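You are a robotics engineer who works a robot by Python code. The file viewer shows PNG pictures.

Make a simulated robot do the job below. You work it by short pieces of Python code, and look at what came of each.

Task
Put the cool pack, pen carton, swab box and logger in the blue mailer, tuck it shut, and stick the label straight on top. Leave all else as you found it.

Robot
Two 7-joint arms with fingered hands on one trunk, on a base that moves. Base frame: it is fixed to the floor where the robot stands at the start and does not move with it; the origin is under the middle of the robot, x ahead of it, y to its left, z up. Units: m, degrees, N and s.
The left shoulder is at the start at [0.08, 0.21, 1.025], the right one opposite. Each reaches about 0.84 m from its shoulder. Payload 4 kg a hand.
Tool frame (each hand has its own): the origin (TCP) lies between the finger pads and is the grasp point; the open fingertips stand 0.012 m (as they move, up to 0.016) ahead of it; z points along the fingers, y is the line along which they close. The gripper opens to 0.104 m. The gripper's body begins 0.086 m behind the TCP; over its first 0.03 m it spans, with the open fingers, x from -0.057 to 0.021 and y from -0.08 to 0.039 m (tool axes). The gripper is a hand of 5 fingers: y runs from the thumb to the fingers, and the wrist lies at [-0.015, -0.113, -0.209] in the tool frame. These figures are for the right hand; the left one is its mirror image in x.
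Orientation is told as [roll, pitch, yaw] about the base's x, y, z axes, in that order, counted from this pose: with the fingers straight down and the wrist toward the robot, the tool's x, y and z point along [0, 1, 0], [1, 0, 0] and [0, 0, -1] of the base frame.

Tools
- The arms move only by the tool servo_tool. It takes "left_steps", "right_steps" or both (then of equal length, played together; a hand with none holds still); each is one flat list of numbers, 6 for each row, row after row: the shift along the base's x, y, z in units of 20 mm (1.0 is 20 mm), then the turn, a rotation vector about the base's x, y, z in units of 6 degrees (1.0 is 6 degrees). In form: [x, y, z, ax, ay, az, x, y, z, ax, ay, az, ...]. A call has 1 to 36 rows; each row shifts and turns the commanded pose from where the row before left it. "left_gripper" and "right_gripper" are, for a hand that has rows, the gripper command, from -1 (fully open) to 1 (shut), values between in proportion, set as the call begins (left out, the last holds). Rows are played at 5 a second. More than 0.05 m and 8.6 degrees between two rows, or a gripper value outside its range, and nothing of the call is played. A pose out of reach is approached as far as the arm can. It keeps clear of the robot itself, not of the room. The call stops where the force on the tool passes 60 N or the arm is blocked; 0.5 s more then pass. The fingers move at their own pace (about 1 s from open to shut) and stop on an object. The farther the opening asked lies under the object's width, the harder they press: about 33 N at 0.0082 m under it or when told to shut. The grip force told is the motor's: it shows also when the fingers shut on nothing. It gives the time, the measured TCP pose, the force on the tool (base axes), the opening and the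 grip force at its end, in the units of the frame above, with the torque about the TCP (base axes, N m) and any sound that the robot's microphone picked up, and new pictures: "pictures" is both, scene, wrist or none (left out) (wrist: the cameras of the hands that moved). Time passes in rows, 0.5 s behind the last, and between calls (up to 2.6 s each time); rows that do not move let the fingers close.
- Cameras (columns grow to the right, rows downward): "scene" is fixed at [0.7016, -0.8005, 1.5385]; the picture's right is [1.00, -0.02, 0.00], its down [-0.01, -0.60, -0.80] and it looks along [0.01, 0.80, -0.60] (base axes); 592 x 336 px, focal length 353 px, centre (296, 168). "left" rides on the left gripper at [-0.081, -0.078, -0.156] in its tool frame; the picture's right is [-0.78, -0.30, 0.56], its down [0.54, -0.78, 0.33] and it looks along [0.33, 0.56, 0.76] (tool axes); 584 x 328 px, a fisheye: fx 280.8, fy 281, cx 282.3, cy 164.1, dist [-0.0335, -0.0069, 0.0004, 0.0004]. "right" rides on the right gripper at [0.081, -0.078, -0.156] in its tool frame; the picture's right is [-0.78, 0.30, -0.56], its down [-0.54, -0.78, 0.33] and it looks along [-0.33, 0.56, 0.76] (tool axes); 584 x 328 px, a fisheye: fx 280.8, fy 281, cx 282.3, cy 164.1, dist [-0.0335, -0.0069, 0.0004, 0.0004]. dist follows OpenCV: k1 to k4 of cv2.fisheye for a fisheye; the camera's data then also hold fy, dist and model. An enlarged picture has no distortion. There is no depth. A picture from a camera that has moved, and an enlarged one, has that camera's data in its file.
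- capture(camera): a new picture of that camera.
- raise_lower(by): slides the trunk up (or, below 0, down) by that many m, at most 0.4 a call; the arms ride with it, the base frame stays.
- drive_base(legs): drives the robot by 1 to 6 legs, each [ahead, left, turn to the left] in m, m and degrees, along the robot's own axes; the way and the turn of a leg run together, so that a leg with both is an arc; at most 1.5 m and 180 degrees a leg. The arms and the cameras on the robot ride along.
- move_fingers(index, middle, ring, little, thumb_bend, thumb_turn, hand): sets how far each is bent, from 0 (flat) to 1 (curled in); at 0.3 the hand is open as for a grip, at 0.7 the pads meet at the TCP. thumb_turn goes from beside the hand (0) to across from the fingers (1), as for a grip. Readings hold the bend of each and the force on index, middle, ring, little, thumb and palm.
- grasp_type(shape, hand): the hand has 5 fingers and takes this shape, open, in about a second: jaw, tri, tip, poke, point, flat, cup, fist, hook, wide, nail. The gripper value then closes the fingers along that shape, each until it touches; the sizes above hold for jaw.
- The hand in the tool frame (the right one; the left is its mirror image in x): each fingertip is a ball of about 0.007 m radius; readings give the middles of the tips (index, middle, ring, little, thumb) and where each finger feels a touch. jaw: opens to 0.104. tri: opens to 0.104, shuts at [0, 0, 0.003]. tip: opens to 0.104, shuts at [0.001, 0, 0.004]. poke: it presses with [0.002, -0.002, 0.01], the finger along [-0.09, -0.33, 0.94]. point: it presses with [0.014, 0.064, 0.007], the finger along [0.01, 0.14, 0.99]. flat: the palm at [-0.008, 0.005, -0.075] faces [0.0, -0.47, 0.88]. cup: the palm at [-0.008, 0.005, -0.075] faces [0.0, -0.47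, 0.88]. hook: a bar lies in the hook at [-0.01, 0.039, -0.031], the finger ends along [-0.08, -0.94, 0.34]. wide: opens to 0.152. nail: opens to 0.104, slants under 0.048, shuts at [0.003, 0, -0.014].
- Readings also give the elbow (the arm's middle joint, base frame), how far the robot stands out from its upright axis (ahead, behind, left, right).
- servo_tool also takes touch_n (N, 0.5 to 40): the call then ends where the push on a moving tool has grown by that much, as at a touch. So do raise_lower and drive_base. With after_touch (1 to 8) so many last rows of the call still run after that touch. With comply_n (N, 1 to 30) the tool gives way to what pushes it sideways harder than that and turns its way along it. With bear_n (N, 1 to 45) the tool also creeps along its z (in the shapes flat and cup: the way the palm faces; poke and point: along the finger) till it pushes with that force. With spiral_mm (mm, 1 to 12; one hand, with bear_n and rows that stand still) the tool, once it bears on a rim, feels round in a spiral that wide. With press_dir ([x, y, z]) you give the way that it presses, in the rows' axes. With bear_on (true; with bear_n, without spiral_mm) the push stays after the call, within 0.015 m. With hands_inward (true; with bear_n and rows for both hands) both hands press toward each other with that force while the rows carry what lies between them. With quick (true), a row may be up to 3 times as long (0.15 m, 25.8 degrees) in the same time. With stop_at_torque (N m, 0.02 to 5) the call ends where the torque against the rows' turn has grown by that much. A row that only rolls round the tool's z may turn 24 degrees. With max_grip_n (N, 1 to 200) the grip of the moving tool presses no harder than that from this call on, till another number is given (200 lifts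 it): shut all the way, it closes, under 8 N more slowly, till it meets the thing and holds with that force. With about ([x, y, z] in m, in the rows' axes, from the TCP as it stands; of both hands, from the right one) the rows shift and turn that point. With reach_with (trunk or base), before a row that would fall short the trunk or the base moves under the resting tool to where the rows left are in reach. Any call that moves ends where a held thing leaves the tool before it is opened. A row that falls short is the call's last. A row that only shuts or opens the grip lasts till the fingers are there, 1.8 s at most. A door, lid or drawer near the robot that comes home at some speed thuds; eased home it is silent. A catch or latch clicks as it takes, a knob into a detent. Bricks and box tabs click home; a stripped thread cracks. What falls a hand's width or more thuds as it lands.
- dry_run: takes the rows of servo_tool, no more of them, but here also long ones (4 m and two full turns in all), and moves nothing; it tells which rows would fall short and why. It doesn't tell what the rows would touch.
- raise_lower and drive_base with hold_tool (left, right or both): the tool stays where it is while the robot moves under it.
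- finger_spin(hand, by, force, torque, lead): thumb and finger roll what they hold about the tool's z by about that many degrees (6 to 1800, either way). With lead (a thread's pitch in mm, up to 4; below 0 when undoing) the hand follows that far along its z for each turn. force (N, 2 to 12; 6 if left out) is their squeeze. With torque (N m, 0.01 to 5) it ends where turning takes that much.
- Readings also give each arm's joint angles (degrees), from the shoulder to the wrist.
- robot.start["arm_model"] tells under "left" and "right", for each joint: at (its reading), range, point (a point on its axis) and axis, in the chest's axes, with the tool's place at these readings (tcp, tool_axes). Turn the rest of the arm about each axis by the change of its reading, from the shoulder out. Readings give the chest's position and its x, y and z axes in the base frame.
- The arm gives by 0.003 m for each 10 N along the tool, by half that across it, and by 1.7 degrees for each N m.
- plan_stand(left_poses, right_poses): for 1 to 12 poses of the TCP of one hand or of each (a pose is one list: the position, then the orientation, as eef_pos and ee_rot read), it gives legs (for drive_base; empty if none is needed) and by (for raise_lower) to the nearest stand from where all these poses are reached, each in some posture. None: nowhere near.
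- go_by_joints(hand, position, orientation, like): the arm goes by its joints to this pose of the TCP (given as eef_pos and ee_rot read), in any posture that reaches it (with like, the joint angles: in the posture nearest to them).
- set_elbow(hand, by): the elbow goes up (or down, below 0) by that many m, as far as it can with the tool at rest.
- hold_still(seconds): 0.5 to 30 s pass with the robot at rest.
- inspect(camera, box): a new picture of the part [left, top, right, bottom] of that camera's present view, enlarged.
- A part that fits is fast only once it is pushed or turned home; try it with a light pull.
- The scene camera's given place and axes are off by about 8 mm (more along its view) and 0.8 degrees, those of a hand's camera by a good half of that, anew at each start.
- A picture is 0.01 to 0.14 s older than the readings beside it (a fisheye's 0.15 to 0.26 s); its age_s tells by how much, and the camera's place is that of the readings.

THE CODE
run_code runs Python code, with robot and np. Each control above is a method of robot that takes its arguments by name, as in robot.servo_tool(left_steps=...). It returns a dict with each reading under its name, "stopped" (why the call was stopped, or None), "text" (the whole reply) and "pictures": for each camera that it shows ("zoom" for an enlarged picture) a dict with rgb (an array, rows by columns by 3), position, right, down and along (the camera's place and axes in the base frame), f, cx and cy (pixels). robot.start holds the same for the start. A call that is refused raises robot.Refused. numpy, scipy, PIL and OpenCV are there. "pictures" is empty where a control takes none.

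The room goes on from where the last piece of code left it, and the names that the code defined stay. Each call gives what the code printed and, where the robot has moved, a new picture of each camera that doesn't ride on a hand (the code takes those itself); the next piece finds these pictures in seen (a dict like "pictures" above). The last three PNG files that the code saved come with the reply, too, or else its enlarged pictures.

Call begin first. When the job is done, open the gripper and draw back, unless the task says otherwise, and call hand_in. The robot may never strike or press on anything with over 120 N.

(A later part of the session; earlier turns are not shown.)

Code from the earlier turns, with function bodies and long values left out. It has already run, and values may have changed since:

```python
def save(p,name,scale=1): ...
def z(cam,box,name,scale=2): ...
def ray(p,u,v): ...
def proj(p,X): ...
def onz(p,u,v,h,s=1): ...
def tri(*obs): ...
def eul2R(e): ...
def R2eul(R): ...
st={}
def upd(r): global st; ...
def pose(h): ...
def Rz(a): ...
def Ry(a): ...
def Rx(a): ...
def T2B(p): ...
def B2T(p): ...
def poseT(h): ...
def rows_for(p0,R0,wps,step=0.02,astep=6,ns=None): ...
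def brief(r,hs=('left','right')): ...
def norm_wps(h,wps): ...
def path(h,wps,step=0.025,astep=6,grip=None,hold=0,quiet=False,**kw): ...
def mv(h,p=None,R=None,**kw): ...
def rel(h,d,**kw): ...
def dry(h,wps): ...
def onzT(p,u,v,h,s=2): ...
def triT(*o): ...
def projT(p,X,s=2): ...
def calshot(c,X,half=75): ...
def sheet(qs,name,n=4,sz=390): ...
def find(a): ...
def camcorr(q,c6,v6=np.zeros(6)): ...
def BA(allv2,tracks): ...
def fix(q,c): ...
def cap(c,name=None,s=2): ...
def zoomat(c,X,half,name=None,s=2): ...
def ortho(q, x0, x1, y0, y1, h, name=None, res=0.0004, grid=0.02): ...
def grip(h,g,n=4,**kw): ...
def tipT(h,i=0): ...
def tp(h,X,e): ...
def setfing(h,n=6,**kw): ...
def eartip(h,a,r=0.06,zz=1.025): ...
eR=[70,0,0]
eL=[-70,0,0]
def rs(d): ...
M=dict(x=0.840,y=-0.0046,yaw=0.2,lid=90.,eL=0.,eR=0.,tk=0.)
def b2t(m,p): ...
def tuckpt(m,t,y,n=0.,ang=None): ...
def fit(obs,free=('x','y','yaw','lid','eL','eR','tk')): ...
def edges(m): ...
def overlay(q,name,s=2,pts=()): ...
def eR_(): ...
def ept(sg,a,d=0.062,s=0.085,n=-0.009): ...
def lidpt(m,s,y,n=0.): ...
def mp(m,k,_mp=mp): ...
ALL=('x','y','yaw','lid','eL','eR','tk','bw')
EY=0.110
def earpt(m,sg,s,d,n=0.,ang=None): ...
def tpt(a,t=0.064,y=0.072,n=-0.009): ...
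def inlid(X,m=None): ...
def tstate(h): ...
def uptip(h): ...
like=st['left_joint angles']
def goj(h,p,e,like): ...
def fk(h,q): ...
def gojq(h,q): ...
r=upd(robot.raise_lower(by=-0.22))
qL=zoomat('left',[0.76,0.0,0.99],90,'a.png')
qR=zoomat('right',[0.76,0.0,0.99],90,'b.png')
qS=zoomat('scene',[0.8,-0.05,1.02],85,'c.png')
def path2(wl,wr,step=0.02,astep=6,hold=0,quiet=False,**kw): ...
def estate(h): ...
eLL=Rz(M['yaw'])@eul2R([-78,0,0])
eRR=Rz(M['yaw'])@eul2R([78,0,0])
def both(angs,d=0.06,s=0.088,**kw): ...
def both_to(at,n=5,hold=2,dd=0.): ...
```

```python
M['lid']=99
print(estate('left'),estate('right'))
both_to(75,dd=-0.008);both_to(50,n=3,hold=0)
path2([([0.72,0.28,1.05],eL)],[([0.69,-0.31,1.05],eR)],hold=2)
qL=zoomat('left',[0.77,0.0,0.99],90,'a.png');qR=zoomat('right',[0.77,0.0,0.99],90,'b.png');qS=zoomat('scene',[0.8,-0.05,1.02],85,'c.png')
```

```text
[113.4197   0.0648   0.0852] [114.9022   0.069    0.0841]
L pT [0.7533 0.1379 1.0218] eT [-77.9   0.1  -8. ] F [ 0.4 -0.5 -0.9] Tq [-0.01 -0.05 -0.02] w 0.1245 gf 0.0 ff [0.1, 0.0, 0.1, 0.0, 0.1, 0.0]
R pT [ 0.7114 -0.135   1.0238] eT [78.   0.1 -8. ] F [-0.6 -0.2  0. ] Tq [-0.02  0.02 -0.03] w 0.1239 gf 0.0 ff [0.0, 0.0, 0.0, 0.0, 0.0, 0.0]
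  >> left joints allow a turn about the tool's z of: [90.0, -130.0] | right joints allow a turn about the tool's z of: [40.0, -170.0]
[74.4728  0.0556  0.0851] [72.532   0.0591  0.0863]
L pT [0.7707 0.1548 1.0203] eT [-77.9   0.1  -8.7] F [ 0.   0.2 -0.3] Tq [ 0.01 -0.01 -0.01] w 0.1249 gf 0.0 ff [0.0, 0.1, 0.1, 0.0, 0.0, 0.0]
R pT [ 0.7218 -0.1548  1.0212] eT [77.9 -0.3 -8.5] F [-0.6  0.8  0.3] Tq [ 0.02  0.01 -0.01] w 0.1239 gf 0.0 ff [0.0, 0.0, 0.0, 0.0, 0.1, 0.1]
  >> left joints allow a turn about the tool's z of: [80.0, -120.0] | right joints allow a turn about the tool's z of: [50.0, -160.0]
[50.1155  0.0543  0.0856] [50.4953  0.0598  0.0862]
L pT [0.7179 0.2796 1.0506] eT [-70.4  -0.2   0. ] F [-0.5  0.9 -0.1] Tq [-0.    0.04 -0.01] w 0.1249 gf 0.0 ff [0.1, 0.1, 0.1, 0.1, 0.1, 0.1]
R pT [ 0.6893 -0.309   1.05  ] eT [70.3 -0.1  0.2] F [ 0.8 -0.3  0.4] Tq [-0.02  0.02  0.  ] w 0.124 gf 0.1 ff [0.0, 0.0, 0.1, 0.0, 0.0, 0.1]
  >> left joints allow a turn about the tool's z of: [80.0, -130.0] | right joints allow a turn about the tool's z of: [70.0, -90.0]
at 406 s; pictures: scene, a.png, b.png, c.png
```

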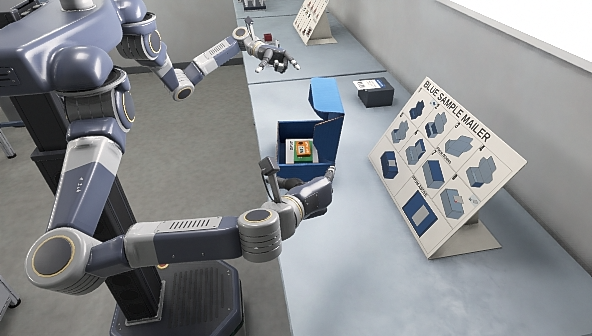

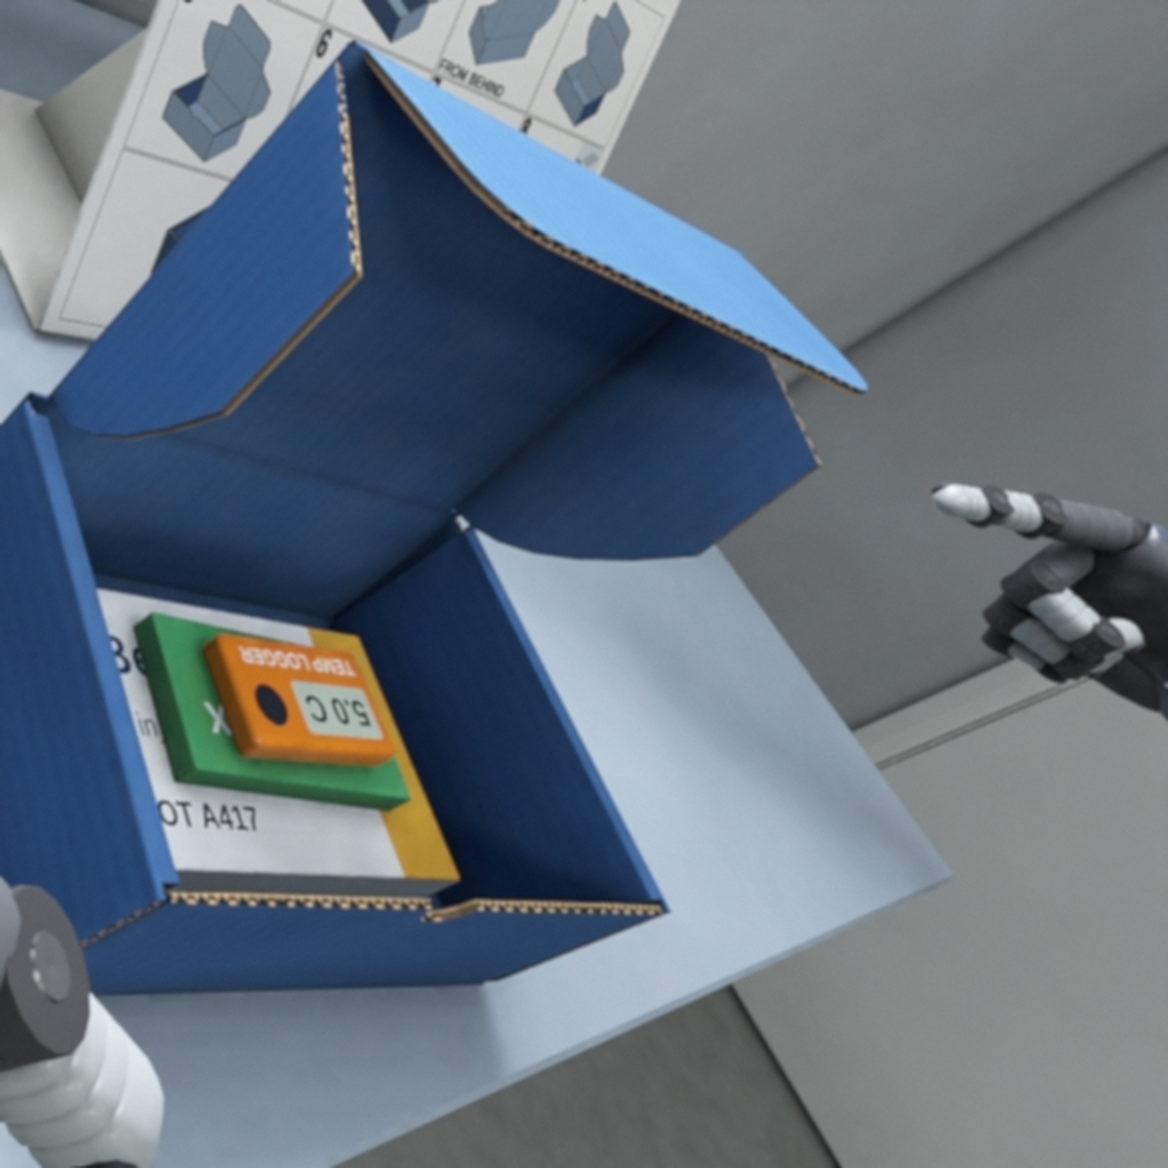

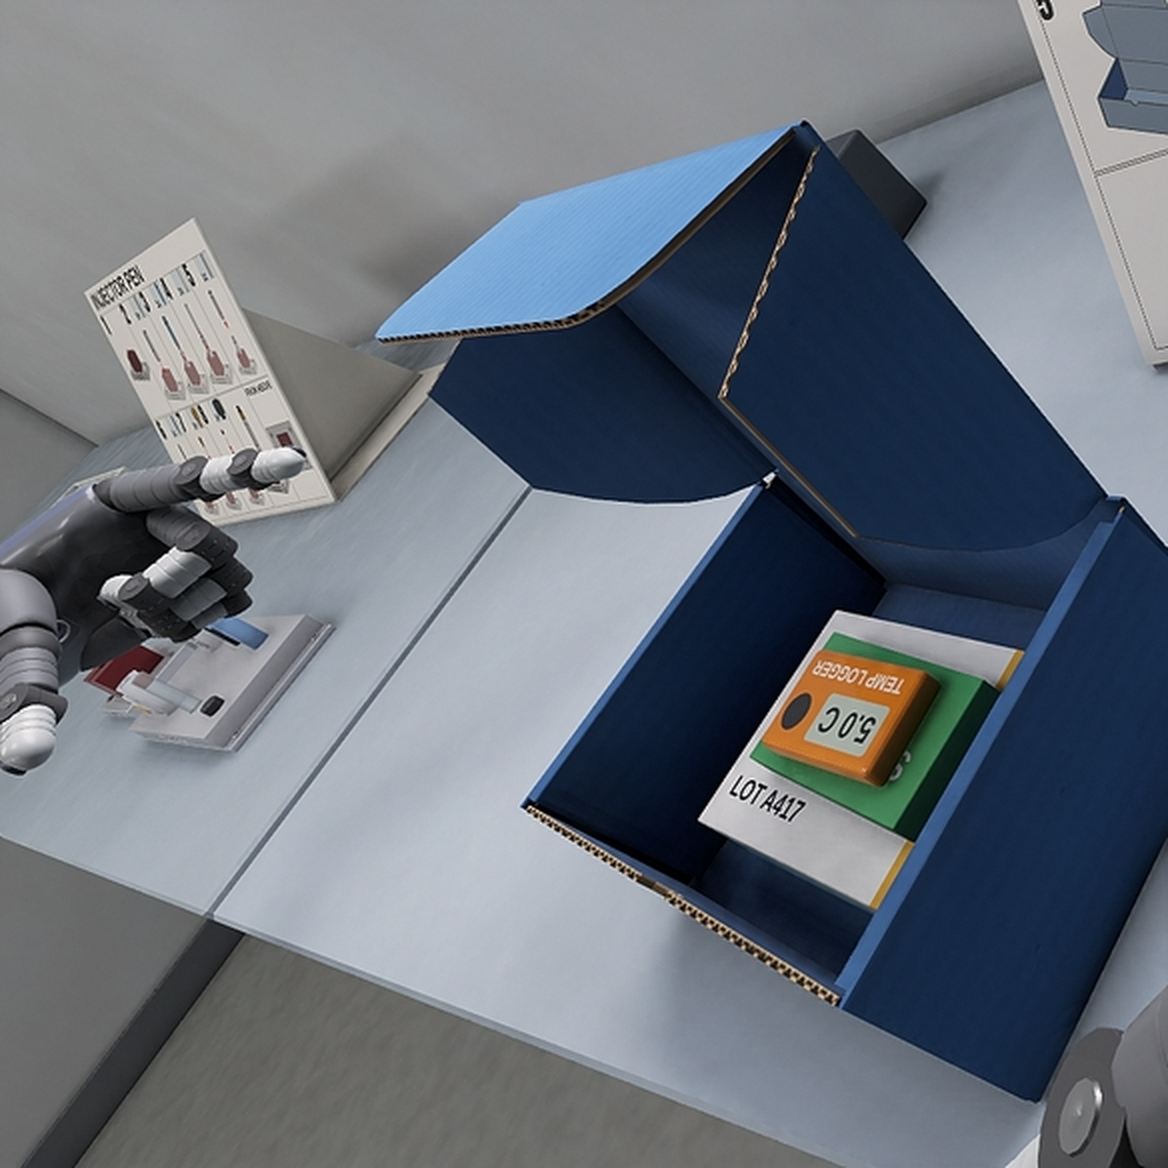

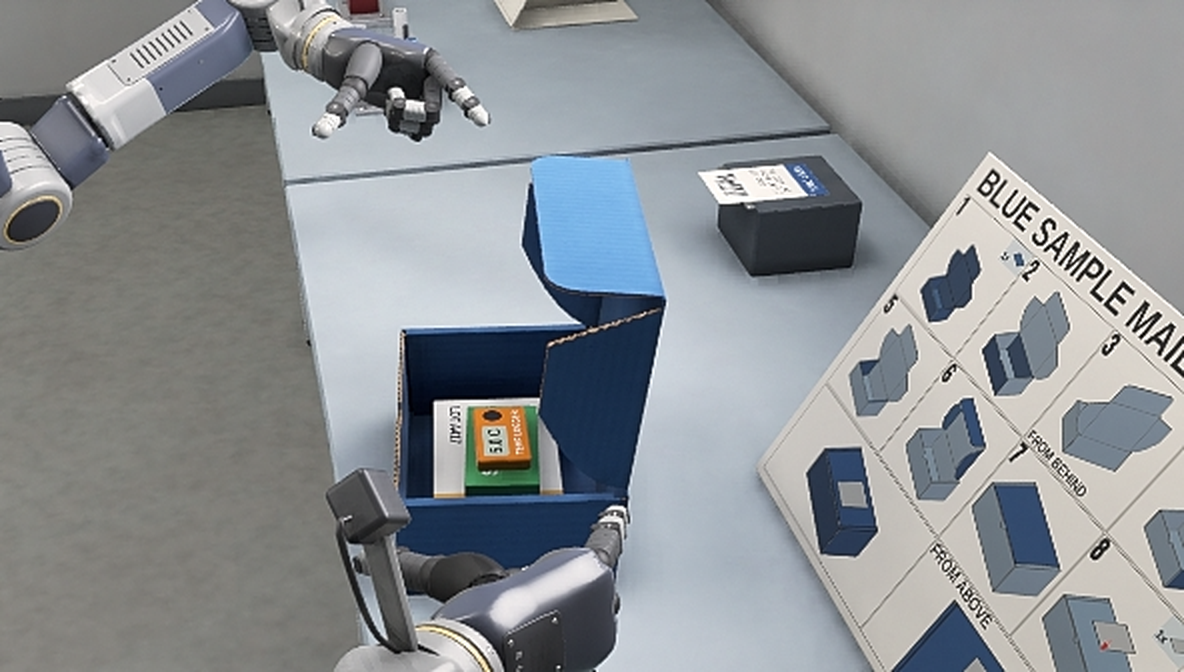

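```python
M['eL']=M['eR']=75
fit([(qL,dict(FLtop=(164,901),FRtop=(670,911),BLtop=(24,402),BRtop=(472,526),lidTL=(355,44),lidTR=(738,251),earLtip=(358,273),earLtip2=(226,413),earRtip=(819,463),earRtip2=(701,553),hL=(50,405),hR=(455,511))),
     (qR,dict(FLtop=(521,807),FRtop=(843,1009),FRbot=(1038,1102),BLtop=(758,483),lidTR=(802,123),lidTL=(521,203),earLtip=(429,394),earLtip2=(528,486),earRtip=(722,397),earRtip2=(857,537),hL=(774,472))),
     (qS,dict(tkL=(531,166),tkR=(546,274)))],ALL)
overlay(qR,'a.png')
```

```text
{'x': 0.8192, 'y': -0.0088, 'yaw': -8.6, 'lid': 97.7, 'eL': 77.0, 'eR': 79.5, 'tk': 92.4, 'bw': 5.7} rms mm 1.05
at 406 s; pictures: a.png
```

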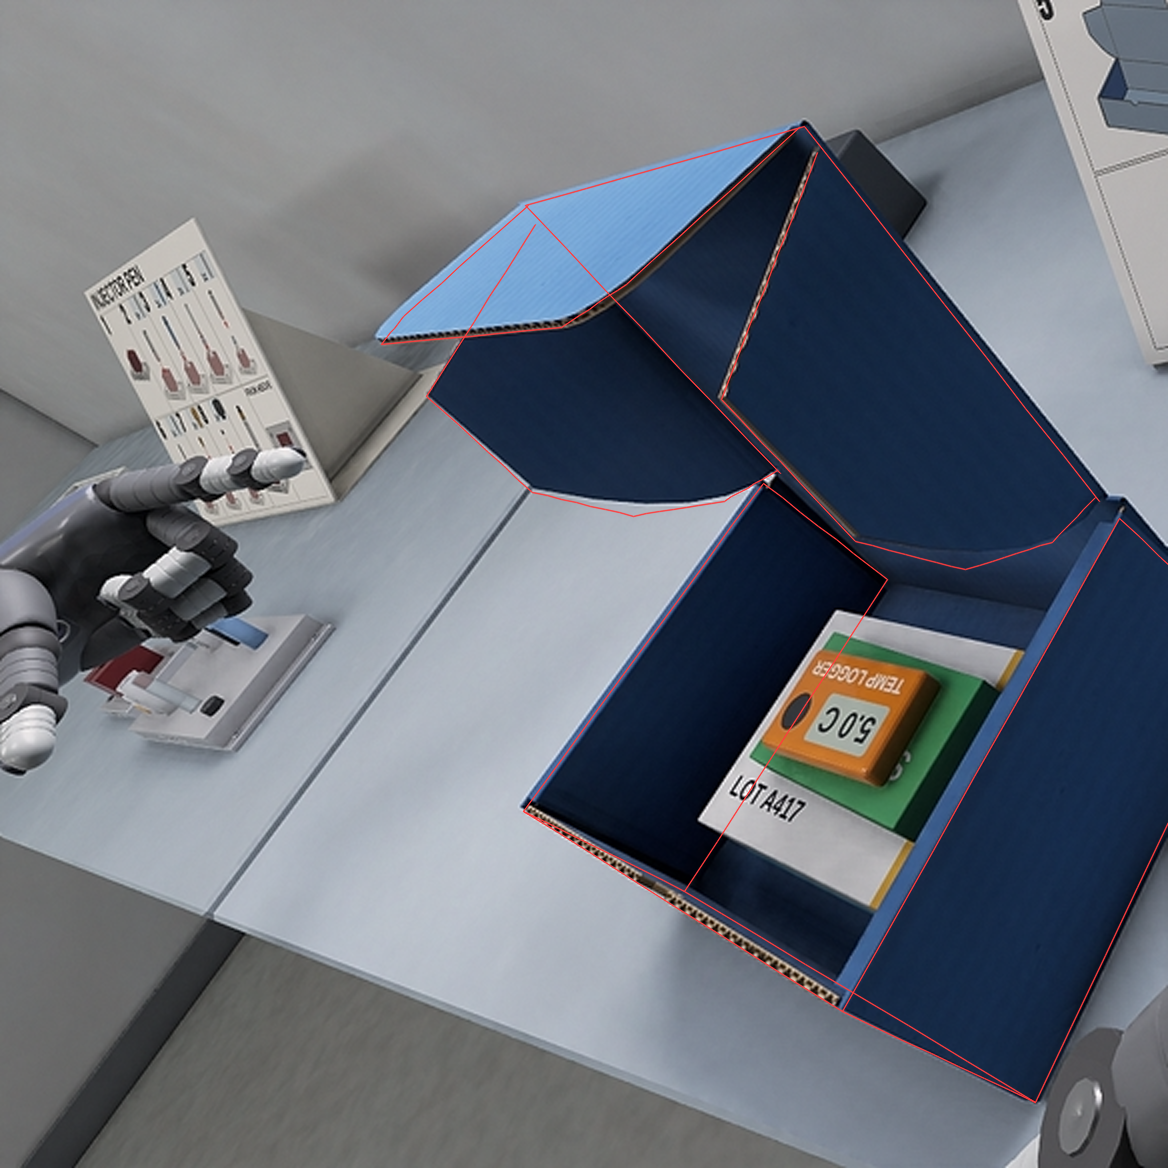

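```python
for h in('left','right'): upd(robot.grasp_type(shape='jaw',hand=h))
r=upd(robot.servo_tool(left_steps=[0.]*30,right_steps=[0.]*30,left_gripper=0.16,right_gripper=0.16,max_grip_n=12))
print(st['left_fingertips'],st['right_fingertips'],st['left_grip_width'])
def lidR(m): return Rz(m['yaw'])@Ry(m['lid']-90)
fL=lidR(M)@eul2R([-80,0,0]);fR=lidR(M)@eul2R([80,0,0])
def fork(ys,s=0.09,n=0.016,**kw): return path2([(lidpt(M,s,y,n),fL) for y in ys],[(lidpt(M,s,-y,n),fR) for y in ys],**kw)
fork([0.21,0.145],hold=2)
for h in('left','right'): print([inlid(tipT(h,i)) for i in(0,2,4)])
overlay(zoomat('scene',[0.76,0.0,1.02],80),'b.png');overlay(cap('right'),'c.png');overlay(cap('left'),'a.png')
```

```text
[[-0.006, 0.0295, 0.0037], [0.0106, 0.0284, 0.0043], [0.027, 0.0286, 0.001], [0.0427, 0.0322, -0.0118], [0.0006, -0.03, 0.0031]] [[0.006, 0.0291, 0.0038], [-0.0109, 0.0288, 0.0026], [-0.0282, 0.0301, 0.0006], [-0.0412, 0.031, -0.0117], [0.0004, -0.0302, 0.003]] 0.0433
L pT [0.8461 0.1354 1.0259] eT [-79.5   7.8  -8.6] F [0.5 0.4 0.2] Tq [ 0.04  0.04 -0.01] w 0.0433 gf 0.1 ff [0.0, 0.0, 0.0, 0.1, 0.1, 0.0]
R pT [ 0.8    -0.1537  1.0275] eT [80.   7.8 -8.6] F [ 0.1 -0.4  0. ] Tq [ 0.02 -0.02 -0.01] w 0.0436 gf 0.1 ff [0.0, 0.0, 0.0, 0.0, 0.0, 0.0]
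  >> left joints allow a turn about the tool's z of: [50.0, -90.0] | right joints allow a turn about the tool's z of: [60.0, -110.0]
[array([ 0.0942,  0.142 , -0.0168]), array([ 0.0622,  0.1506, -0.0158]), array([0.0879, 0.1437, 0.0427])]
[array([ 0.0955, -0.1413, -0.0139]), array([ 0.0623, -0.1504, -0.0148]), array([ 0.0902, -0.1432,  0.0454])]
at 414 s; pictures: scene, b.png, c.png, a.png
```

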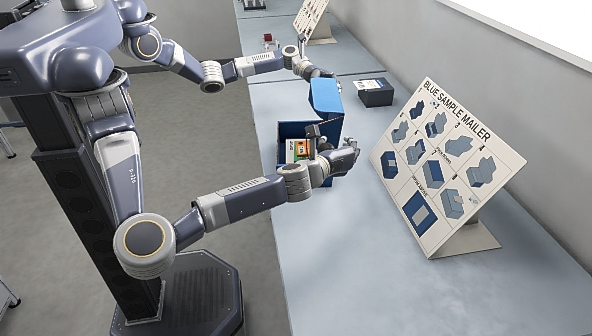

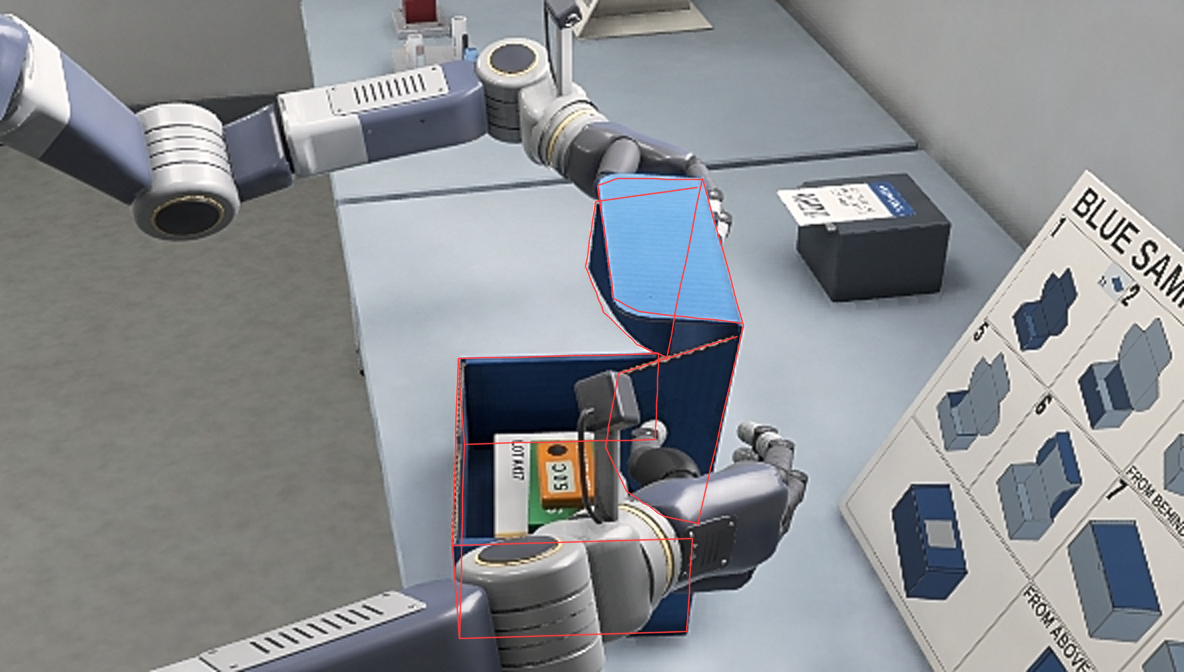

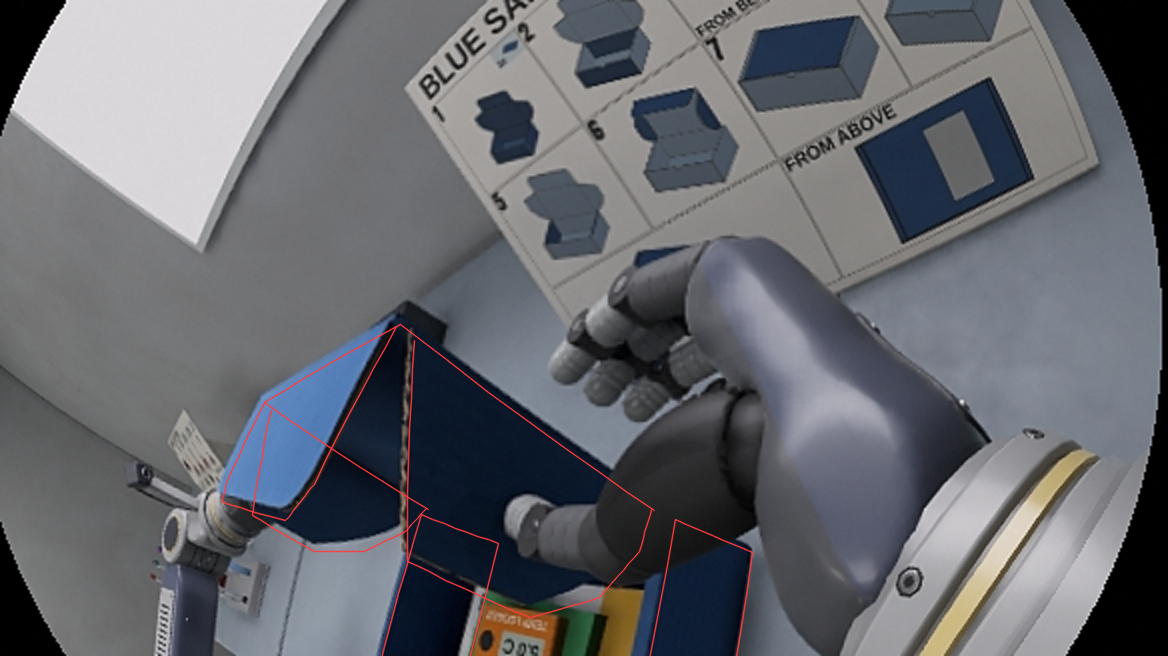

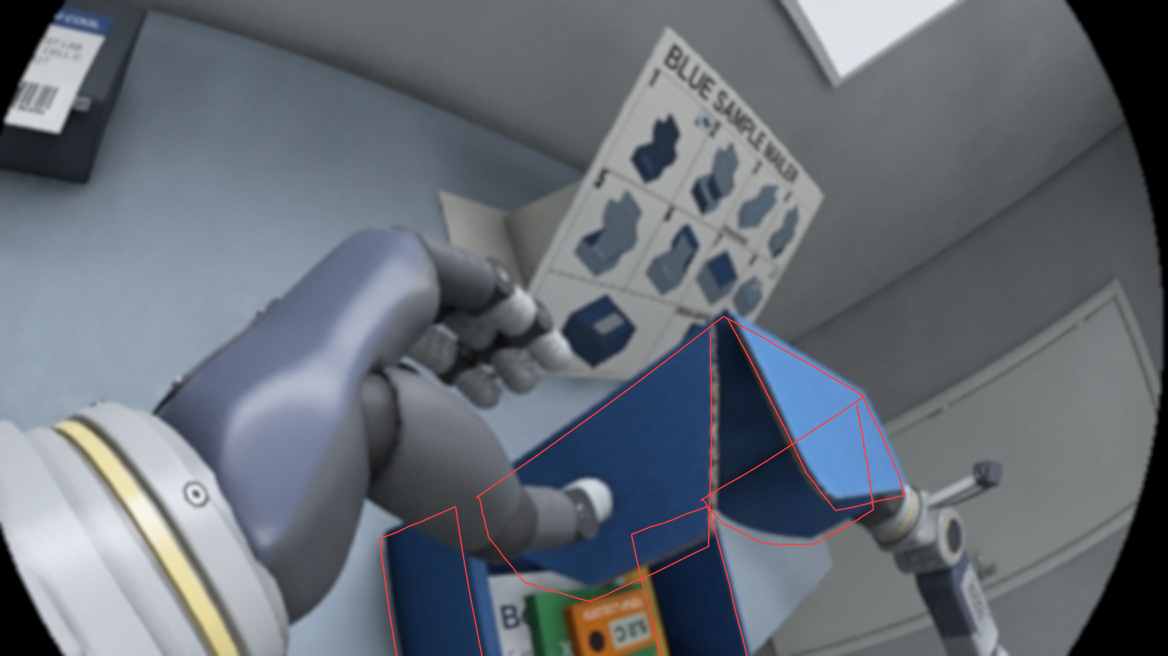

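```python
def tstate_ear(h,m=None):
    s,y,n=inlid(tipT(h,4),m);u=abs(y)-EY;r=np.hypot(u,n);return np.round([np.degrees(np.arctan2(n,u)+np.arcsin(.009/r)),np.sqrt(r*r-.009**2),s],4)
for y in [0.11,0.09]:
    fork([y],n=0.018,step=0.005,hold=2);print(tstate_ear('left'),tstate_ear('right'),inlid(tipT('left',0)),inlid(tipT('right',0)))
M['eL'],M['eR']=tstate_ear('left')[0],tstate_ear('right')[0]
overlay(zoomat('scene',[0.76,0.0,1.02],80),'b.png');overlay(cap('right'),'c.png');overlay(cap('left'),'a.png')
```

```text
L pT [0.8342 0.1002 1.03  ] eT [-80.1   7.9  -8.7] F [ 0.8  1.9 -0.4] Tq [-0.05 -0.03 -0.01] w 0.0433 gf 0.0 ff [0.1, 0.1, 0.0, 0.1, 1.0, 0.0]
R pT [ 0.8024 -0.1168  1.0287] eT [79.9  7.8 -8.5] F [-0.5 -1.2 -0.5] Tq [ 0.   -0.04  0.  ] w 0.0439 gf 0.0 ff [0.1, 0.0, 0.0, 0.1, 1.3, 0.0]
  >> left joints allow a turn about the tool's z of: [60.0, -100.0] | right joints allow a turn about the tool's z of: [50.0, -110.0]
[103.8565   0.0482   0.0915] [104.973   0.048   0.091] [ 0.0974  0.1054 -0.0098] [ 0.0962 -0.1044 -0.0106]
L pT [0.8319 0.0793 1.0266] eT [-80.1   7.5  -8.9] F [0.6 1.4 0.7] Tq [ 0.01  0.01 -0.04] w 0.0424 gf 0.0 ff [0.1, 0.0, 0.0, 0.0, 1.8, 0.0]
R pT [ 0.8066 -0.0986  1.0259] eT [80.   7.8 -8.5] F [ 0.6 -1.4  0.9] Tq [0.02 0.04 0.01] w 0.0457 gf 0.1 ff [0.0, 0.1, 0.0, 0.0, 1.5, 0.0]
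  >> left joints allow a turn about the tool's z of: [60.0, -100.0] | right joints allow a turn about the tool's z of: [40.0, -120.0]
[127.4709   0.0547   0.0881] [123.7849   0.0522   0.0886] [ 0.0943  0.0843 -0.0111] [ 0.0937 -0.0858 -0.0124]
at 417 s; pictures: scene, b.png, c.png, a.png
```

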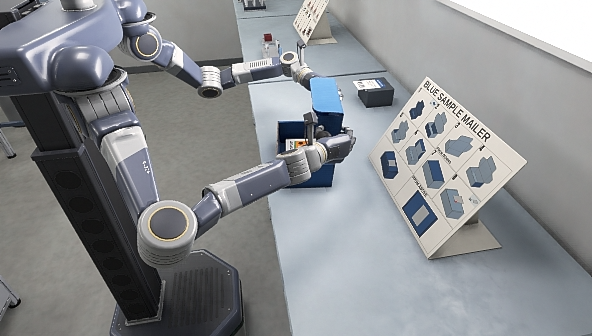

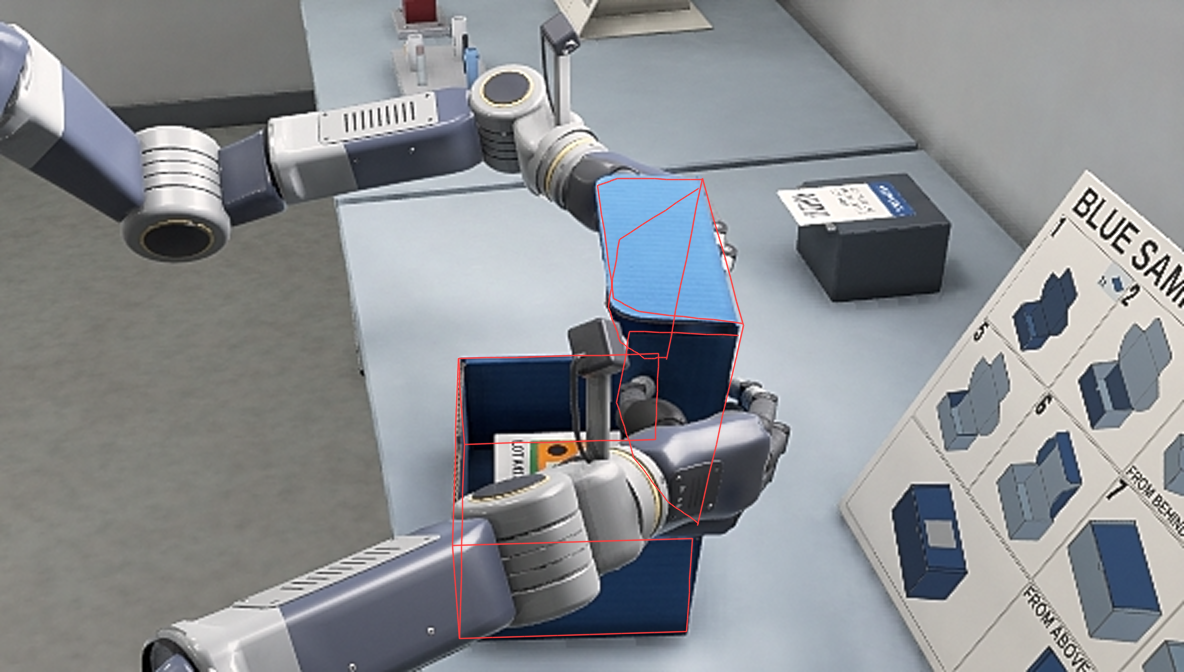

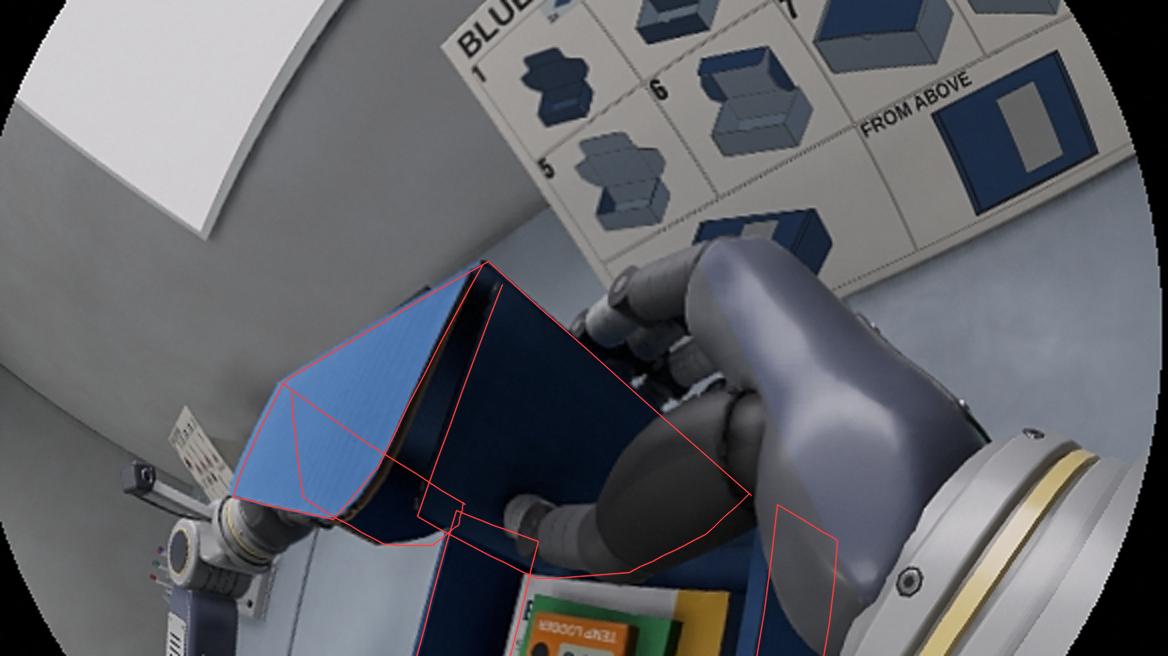

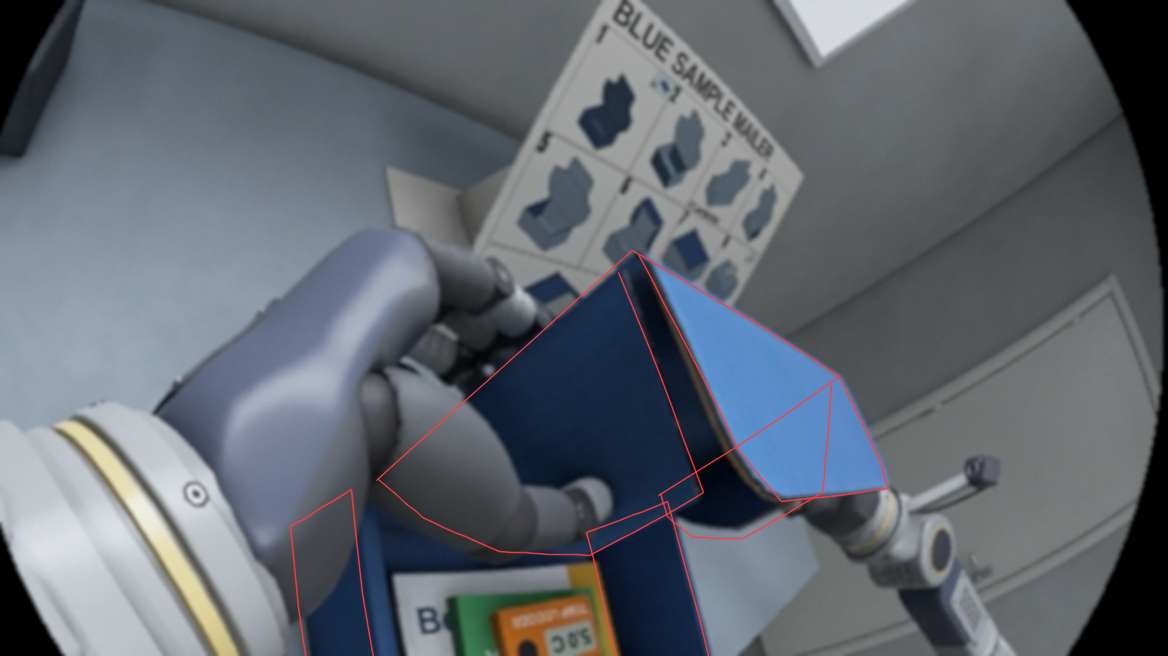

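```python
fork([0.076],n=0.017,step=0.004,hold=3);print(tstate_ear('left'),tstate_ear('right'),inlid(tipT('left',0)),inlid(tipT('right',0)))
M['eL'],M['eR']=tstate_ear('left')[0],tstate_ear('right')[0]
fork([0.15],n=0.017,step=0.008,quiet=True)
fork([0.21],n=0.017,quiet=True)
path2([([0.72,0.28,1.05],eL)],[([0.69,-0.31,1.05],eR)],hold=2,left_gripper=-1,right_gripper=-1)
qL=zoomat('left',[0.77,0.0,0.99],90,'a.png');qR=zoomat('right',[0.77,0.0,0.99],90,'b.png');qS=zoomat('scene',[0.8,-0.05,1.02],85,'c.png')
```

```text
L pT [0.8331 0.0657 1.0263] eT [-80.1   7.6  -8.4] F [0.1 1.4 0.2] Tq [ 0.01 -0.03 -0.07] w 0.0442 gf 0.0 ff [0.0, 0.0, 0.1, 0.1, 1.7, 0.0]
R pT [ 0.8097 -0.0855  1.0289] eT [80.   7.5 -9. ] F [-0.5 -1.1 -0.3] Tq [0.02 0.03 0.02] w 0.0447 gf 0.0 ff [0.3, 0.3, 0.0, 0.0, 1.7, 0.0]
  >> left joints allow a turn about the tool's z of: [70.0, -100.0] | right joints allow a turn about the tool's z of: [40.0, -120.0]
[138.8734   0.0584   0.0889] [136.8082   0.0579   0.0907] [ 0.0944  0.0712 -0.0143] [ 0.0969 -0.0726 -0.0131]
L pT [0.7218 0.28   1.0482] eT [-70.1  -0.2   0.2] F [ 0.3  0.6 -0.1] Tq [ 0.02  0.01 -0.02] w 0.096 gf 0.1 ff [0.0, 0.1, 0.0, 0.0, 0.1, 0.0]
R pT [ 0.6906 -0.3108  1.0518] eT [70.1  0.2 -0.3] F [ 0.2 -0.   0.1] Tq [ 0.01 -0.    0.  ] w 0.0975 gf 0.1 ff [0.0, 0.0, 0.0, 0.0, 0.1, 0.1]
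  >> left joints allow a turn about the tool's z of: [80.0, -130.0] | right joints allow a turn about the tool's z of: [70.0, -90.0]
at 427 s; pictures: scene, a.png, b.png, c.png
```

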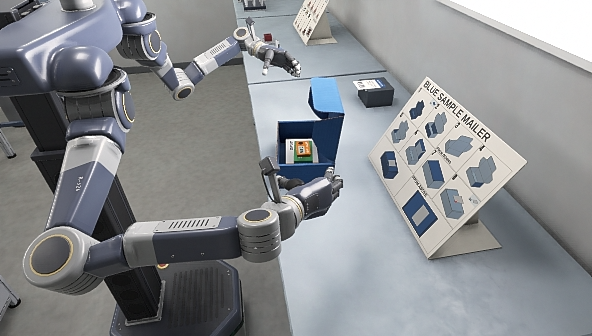

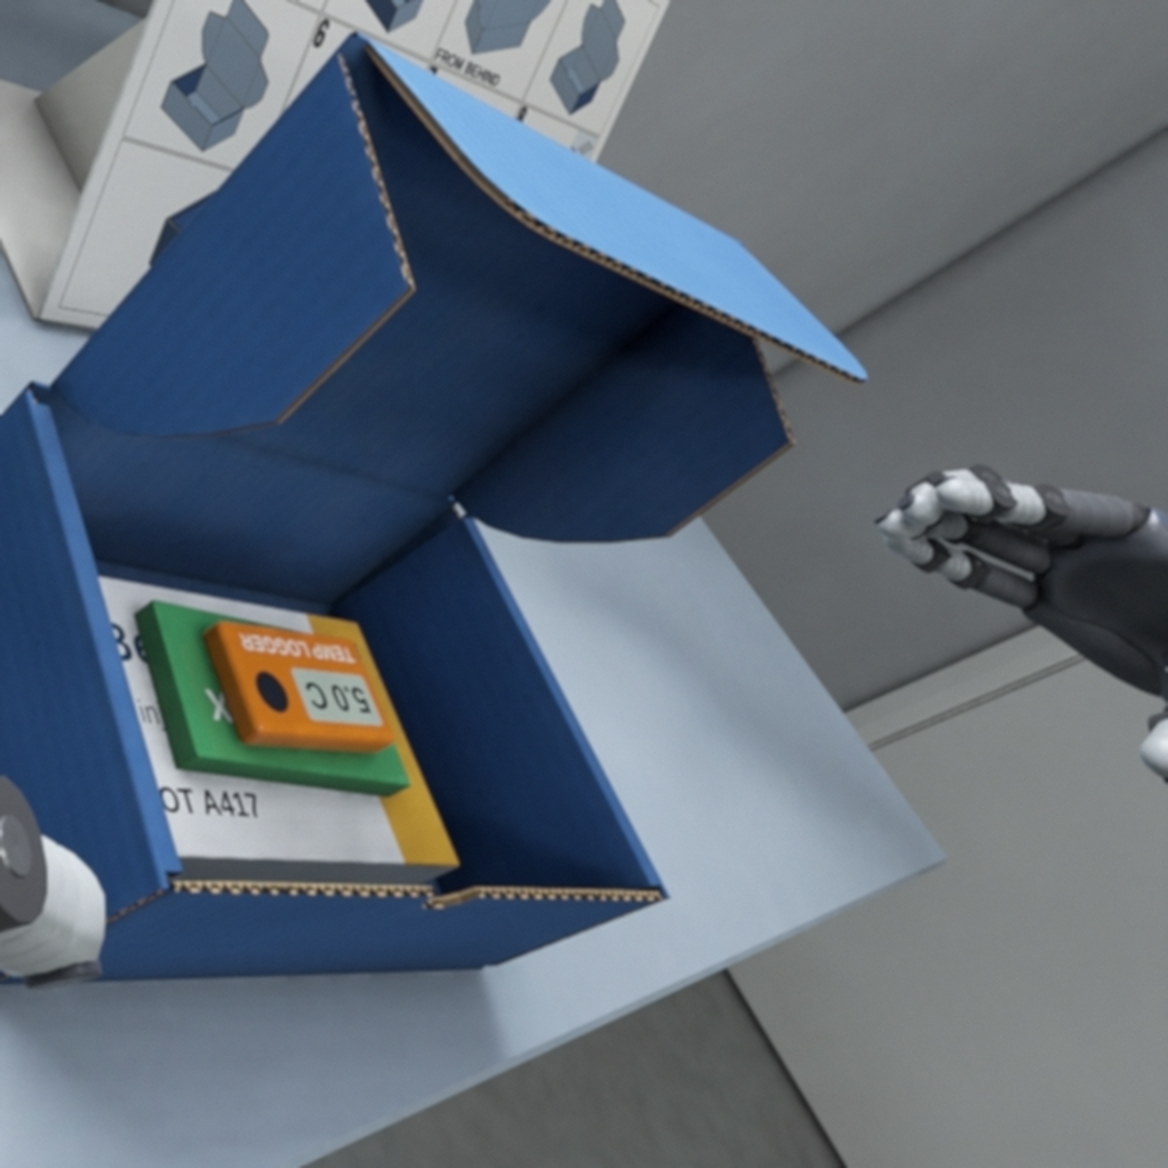

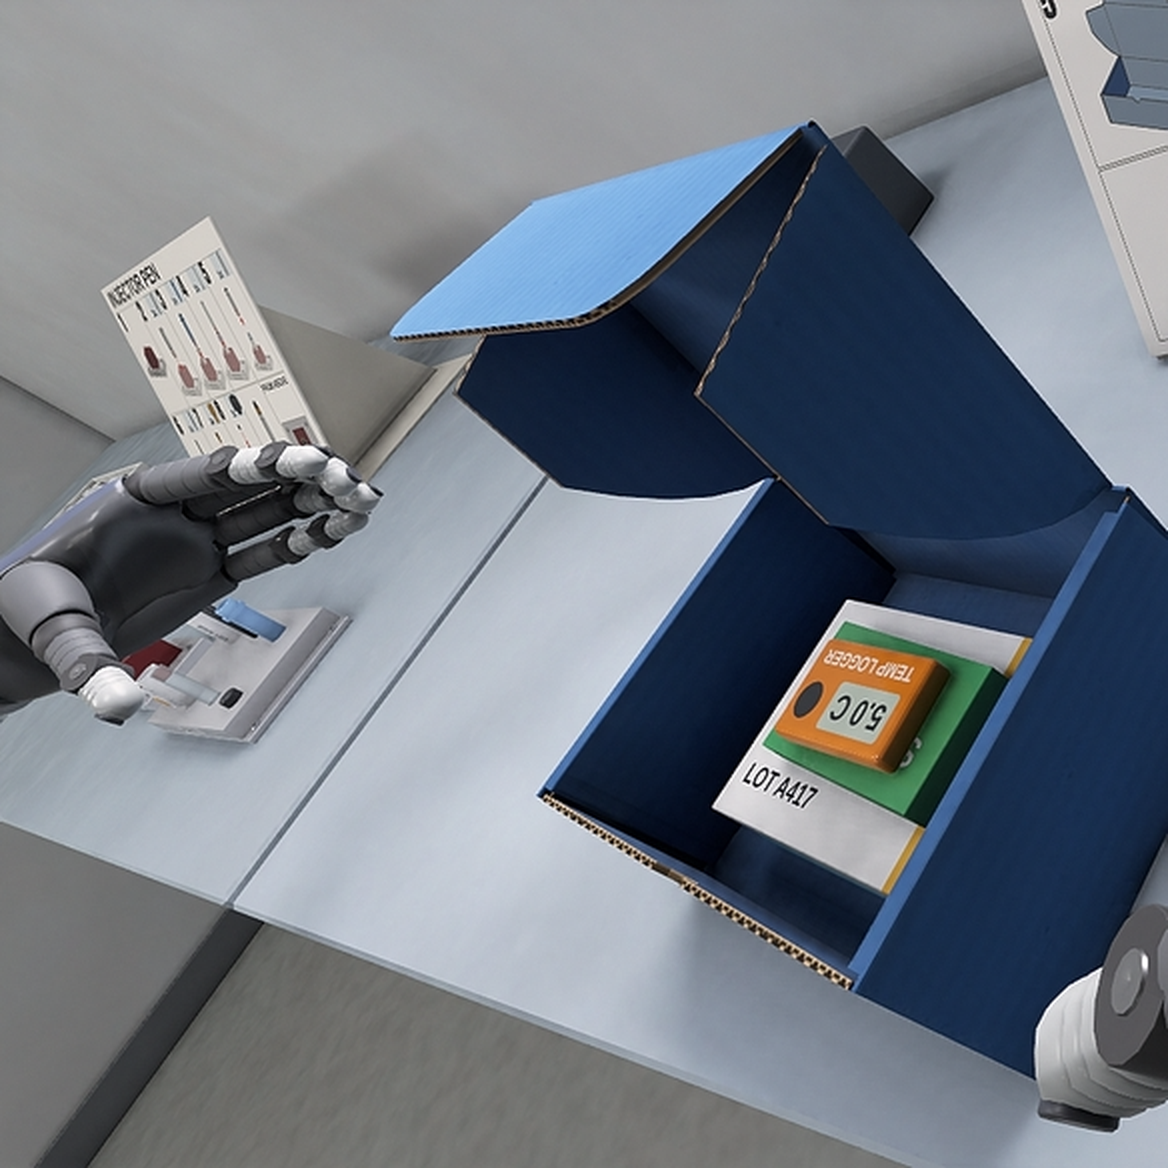

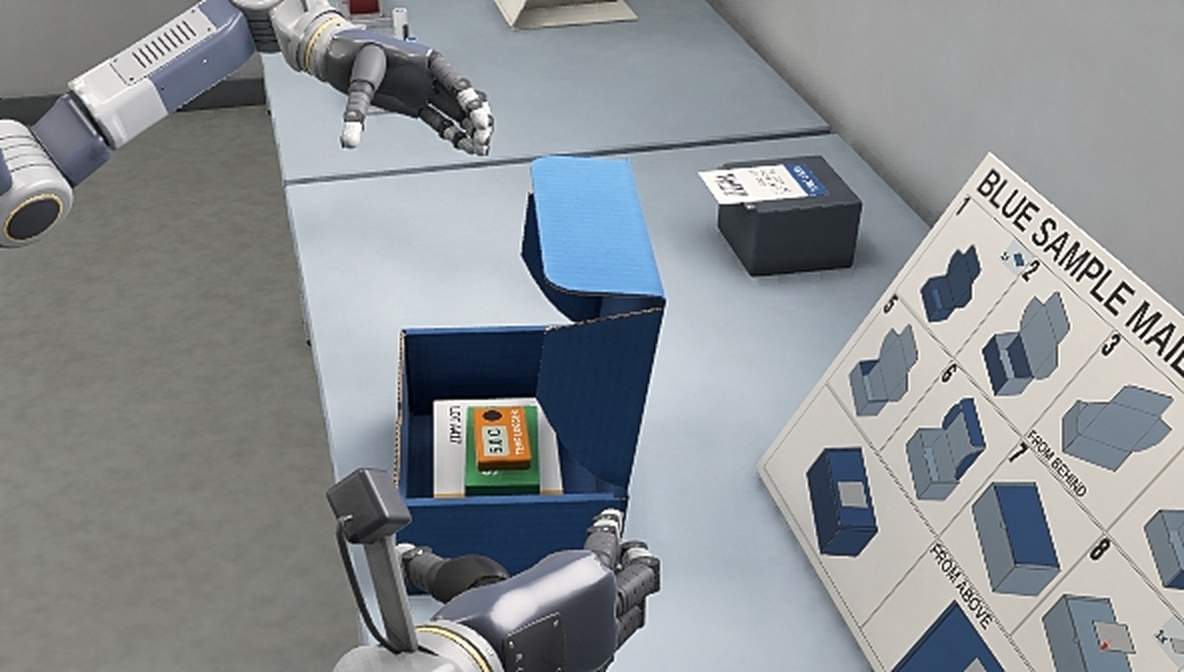

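```python
M['eL']=M['eR']=92
fit([(qL,dict(FLtop=(167,888),FRtop=(669,896),BLtop=(26,391),BRtop=(470,514),lidTL=(357,35),lidTR=(738,241),earLtip=(412,288),earLtip2=(278,421),earRtip=(792,442),earRtip2=(670,536),hL=(52,394),hR=(452,498))),
     (qR,dict(FLtop=(537,796),FRtop=(855,991),BLtop=(764,479),lidTR=(809,123),lidTL=(532,202),earLtip=(455,392),earLtip2=(556,484),earRtip=(698,394),earRtip2=(829,524))),
     (qS,dict(tkL=(531,166),tkR=(546,274)))],ALL)
overlay(qL,'a.png')
```

```text
{'x': 0.8208, 'y': -0.0104, 'yaw': -8.7, 'lid': 97.5, 'eL': 92.6, 'eR': 95.9, 'tk': 92.0, 'bw': 6.1} rms mm 1.25
at 427 s; pictures: a.png
```

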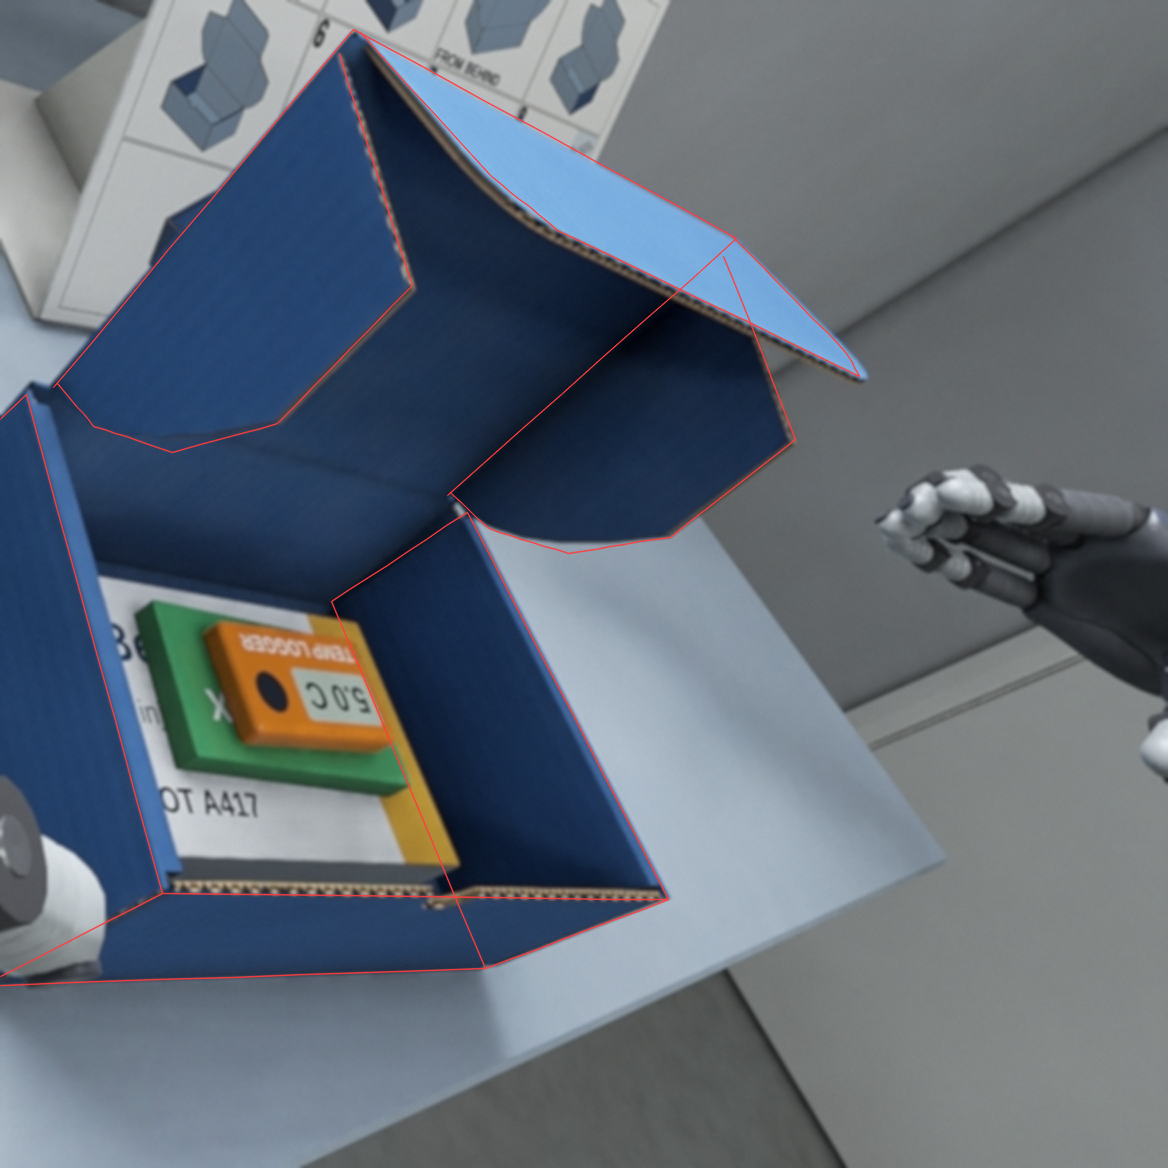

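```python
upd(robot.grasp_type(shape='point',hand='left'));setfing('left',thumb_bend=0,thumb_turn=1)
eT=Rz(M['yaw'])@eul2R([-50,0,0])
def lp(a,s=0.13,y=0.075,n=-0.009):
    m=dict(M);m['lid']=a;return lidpt(m,s,y,n)
path('left',[tp('left',lp(103,y=0.2),eT),tp('left',lp(103),eT)],step=0.015,hold=1)
overlay(zoomat('scene',[0.76,0.0,1.02],80),'a.png')
a0=103
for a in [90,80,70]:
    path('left',[tp('left',lp(x,s=0.129),eT) for x in np.linspace(a0,a,6)[1:]],hold=2);a0=a
M['lid']=72
overlay(zoomat('scene',[0.76,0.0,1.0],70),'b.png');overlay(zoomat('right',[0.77,0.0,0.99],90),'c.png')
```

```text
left [[-0.0139, 0.0629, 0.0006], [0.0089, -0.0066, -0.0571], [0.0251, -0.0107, -0.0631], [0.0372, -0.0103, -0.0668], [-0.0017, -0.0775, -0.0063]] [0.29, 1.0, 1.0, 1.0, 0.02, 0.95]
L pT [0.8146 0.0759 1.0527] eT [-49.9   0.2  -8.8] F [ 0.4  1.1 -0.5] Tq [-0.01  0.    0.02] w 0.1261 gf 0.3 ff [0.4, 0.9, 0.1, 0.0, 0.0, 0.0]
  >> left joints allow a turn about the tool's z of: [90.0, -120.0]
L pT [0.7864 0.0784 1.054 ] eT [-49.9  -0.1  -8.8] F [1.  0.6 1. ] Tq [-0.    0.04  0.01] w 0.1264 gf 1.0 ff [0.9, 0.5, 0.1, 0.1, 0.1, 0.0]
  >> left joints allow a turn about the tool's z of: [110.0, -130.0]
L pT [0.7644 0.0848 1.053 ] eT [-49.9  -0.1  -8.8] F [1.5 1.3 0.4] Tq [ 0.01  0.04 -0.02] w 0.1264 gf 0.5 ff [1.3, 0.1, 0.1, 0.1, 0.0, 0.0]
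  >> left joints allow a turn about the tool's z of: [110.0, -140.0]
L pT [0.7415 0.0866 1.0504] eT [-50.4  -0.1  -8.8] F [0.  0.1 0.4] Tq [ 0.04  0.   -0.02] w 0.1265 gf 0.4 ff [1.4, 0.0, 0.0, 0.0, 0.1, 0.1]
  >> left joints allow a turn about the tool's z of: [120.0, -150.0]
at 446 s; pictures: scene, a.png, b.png, c.png
```

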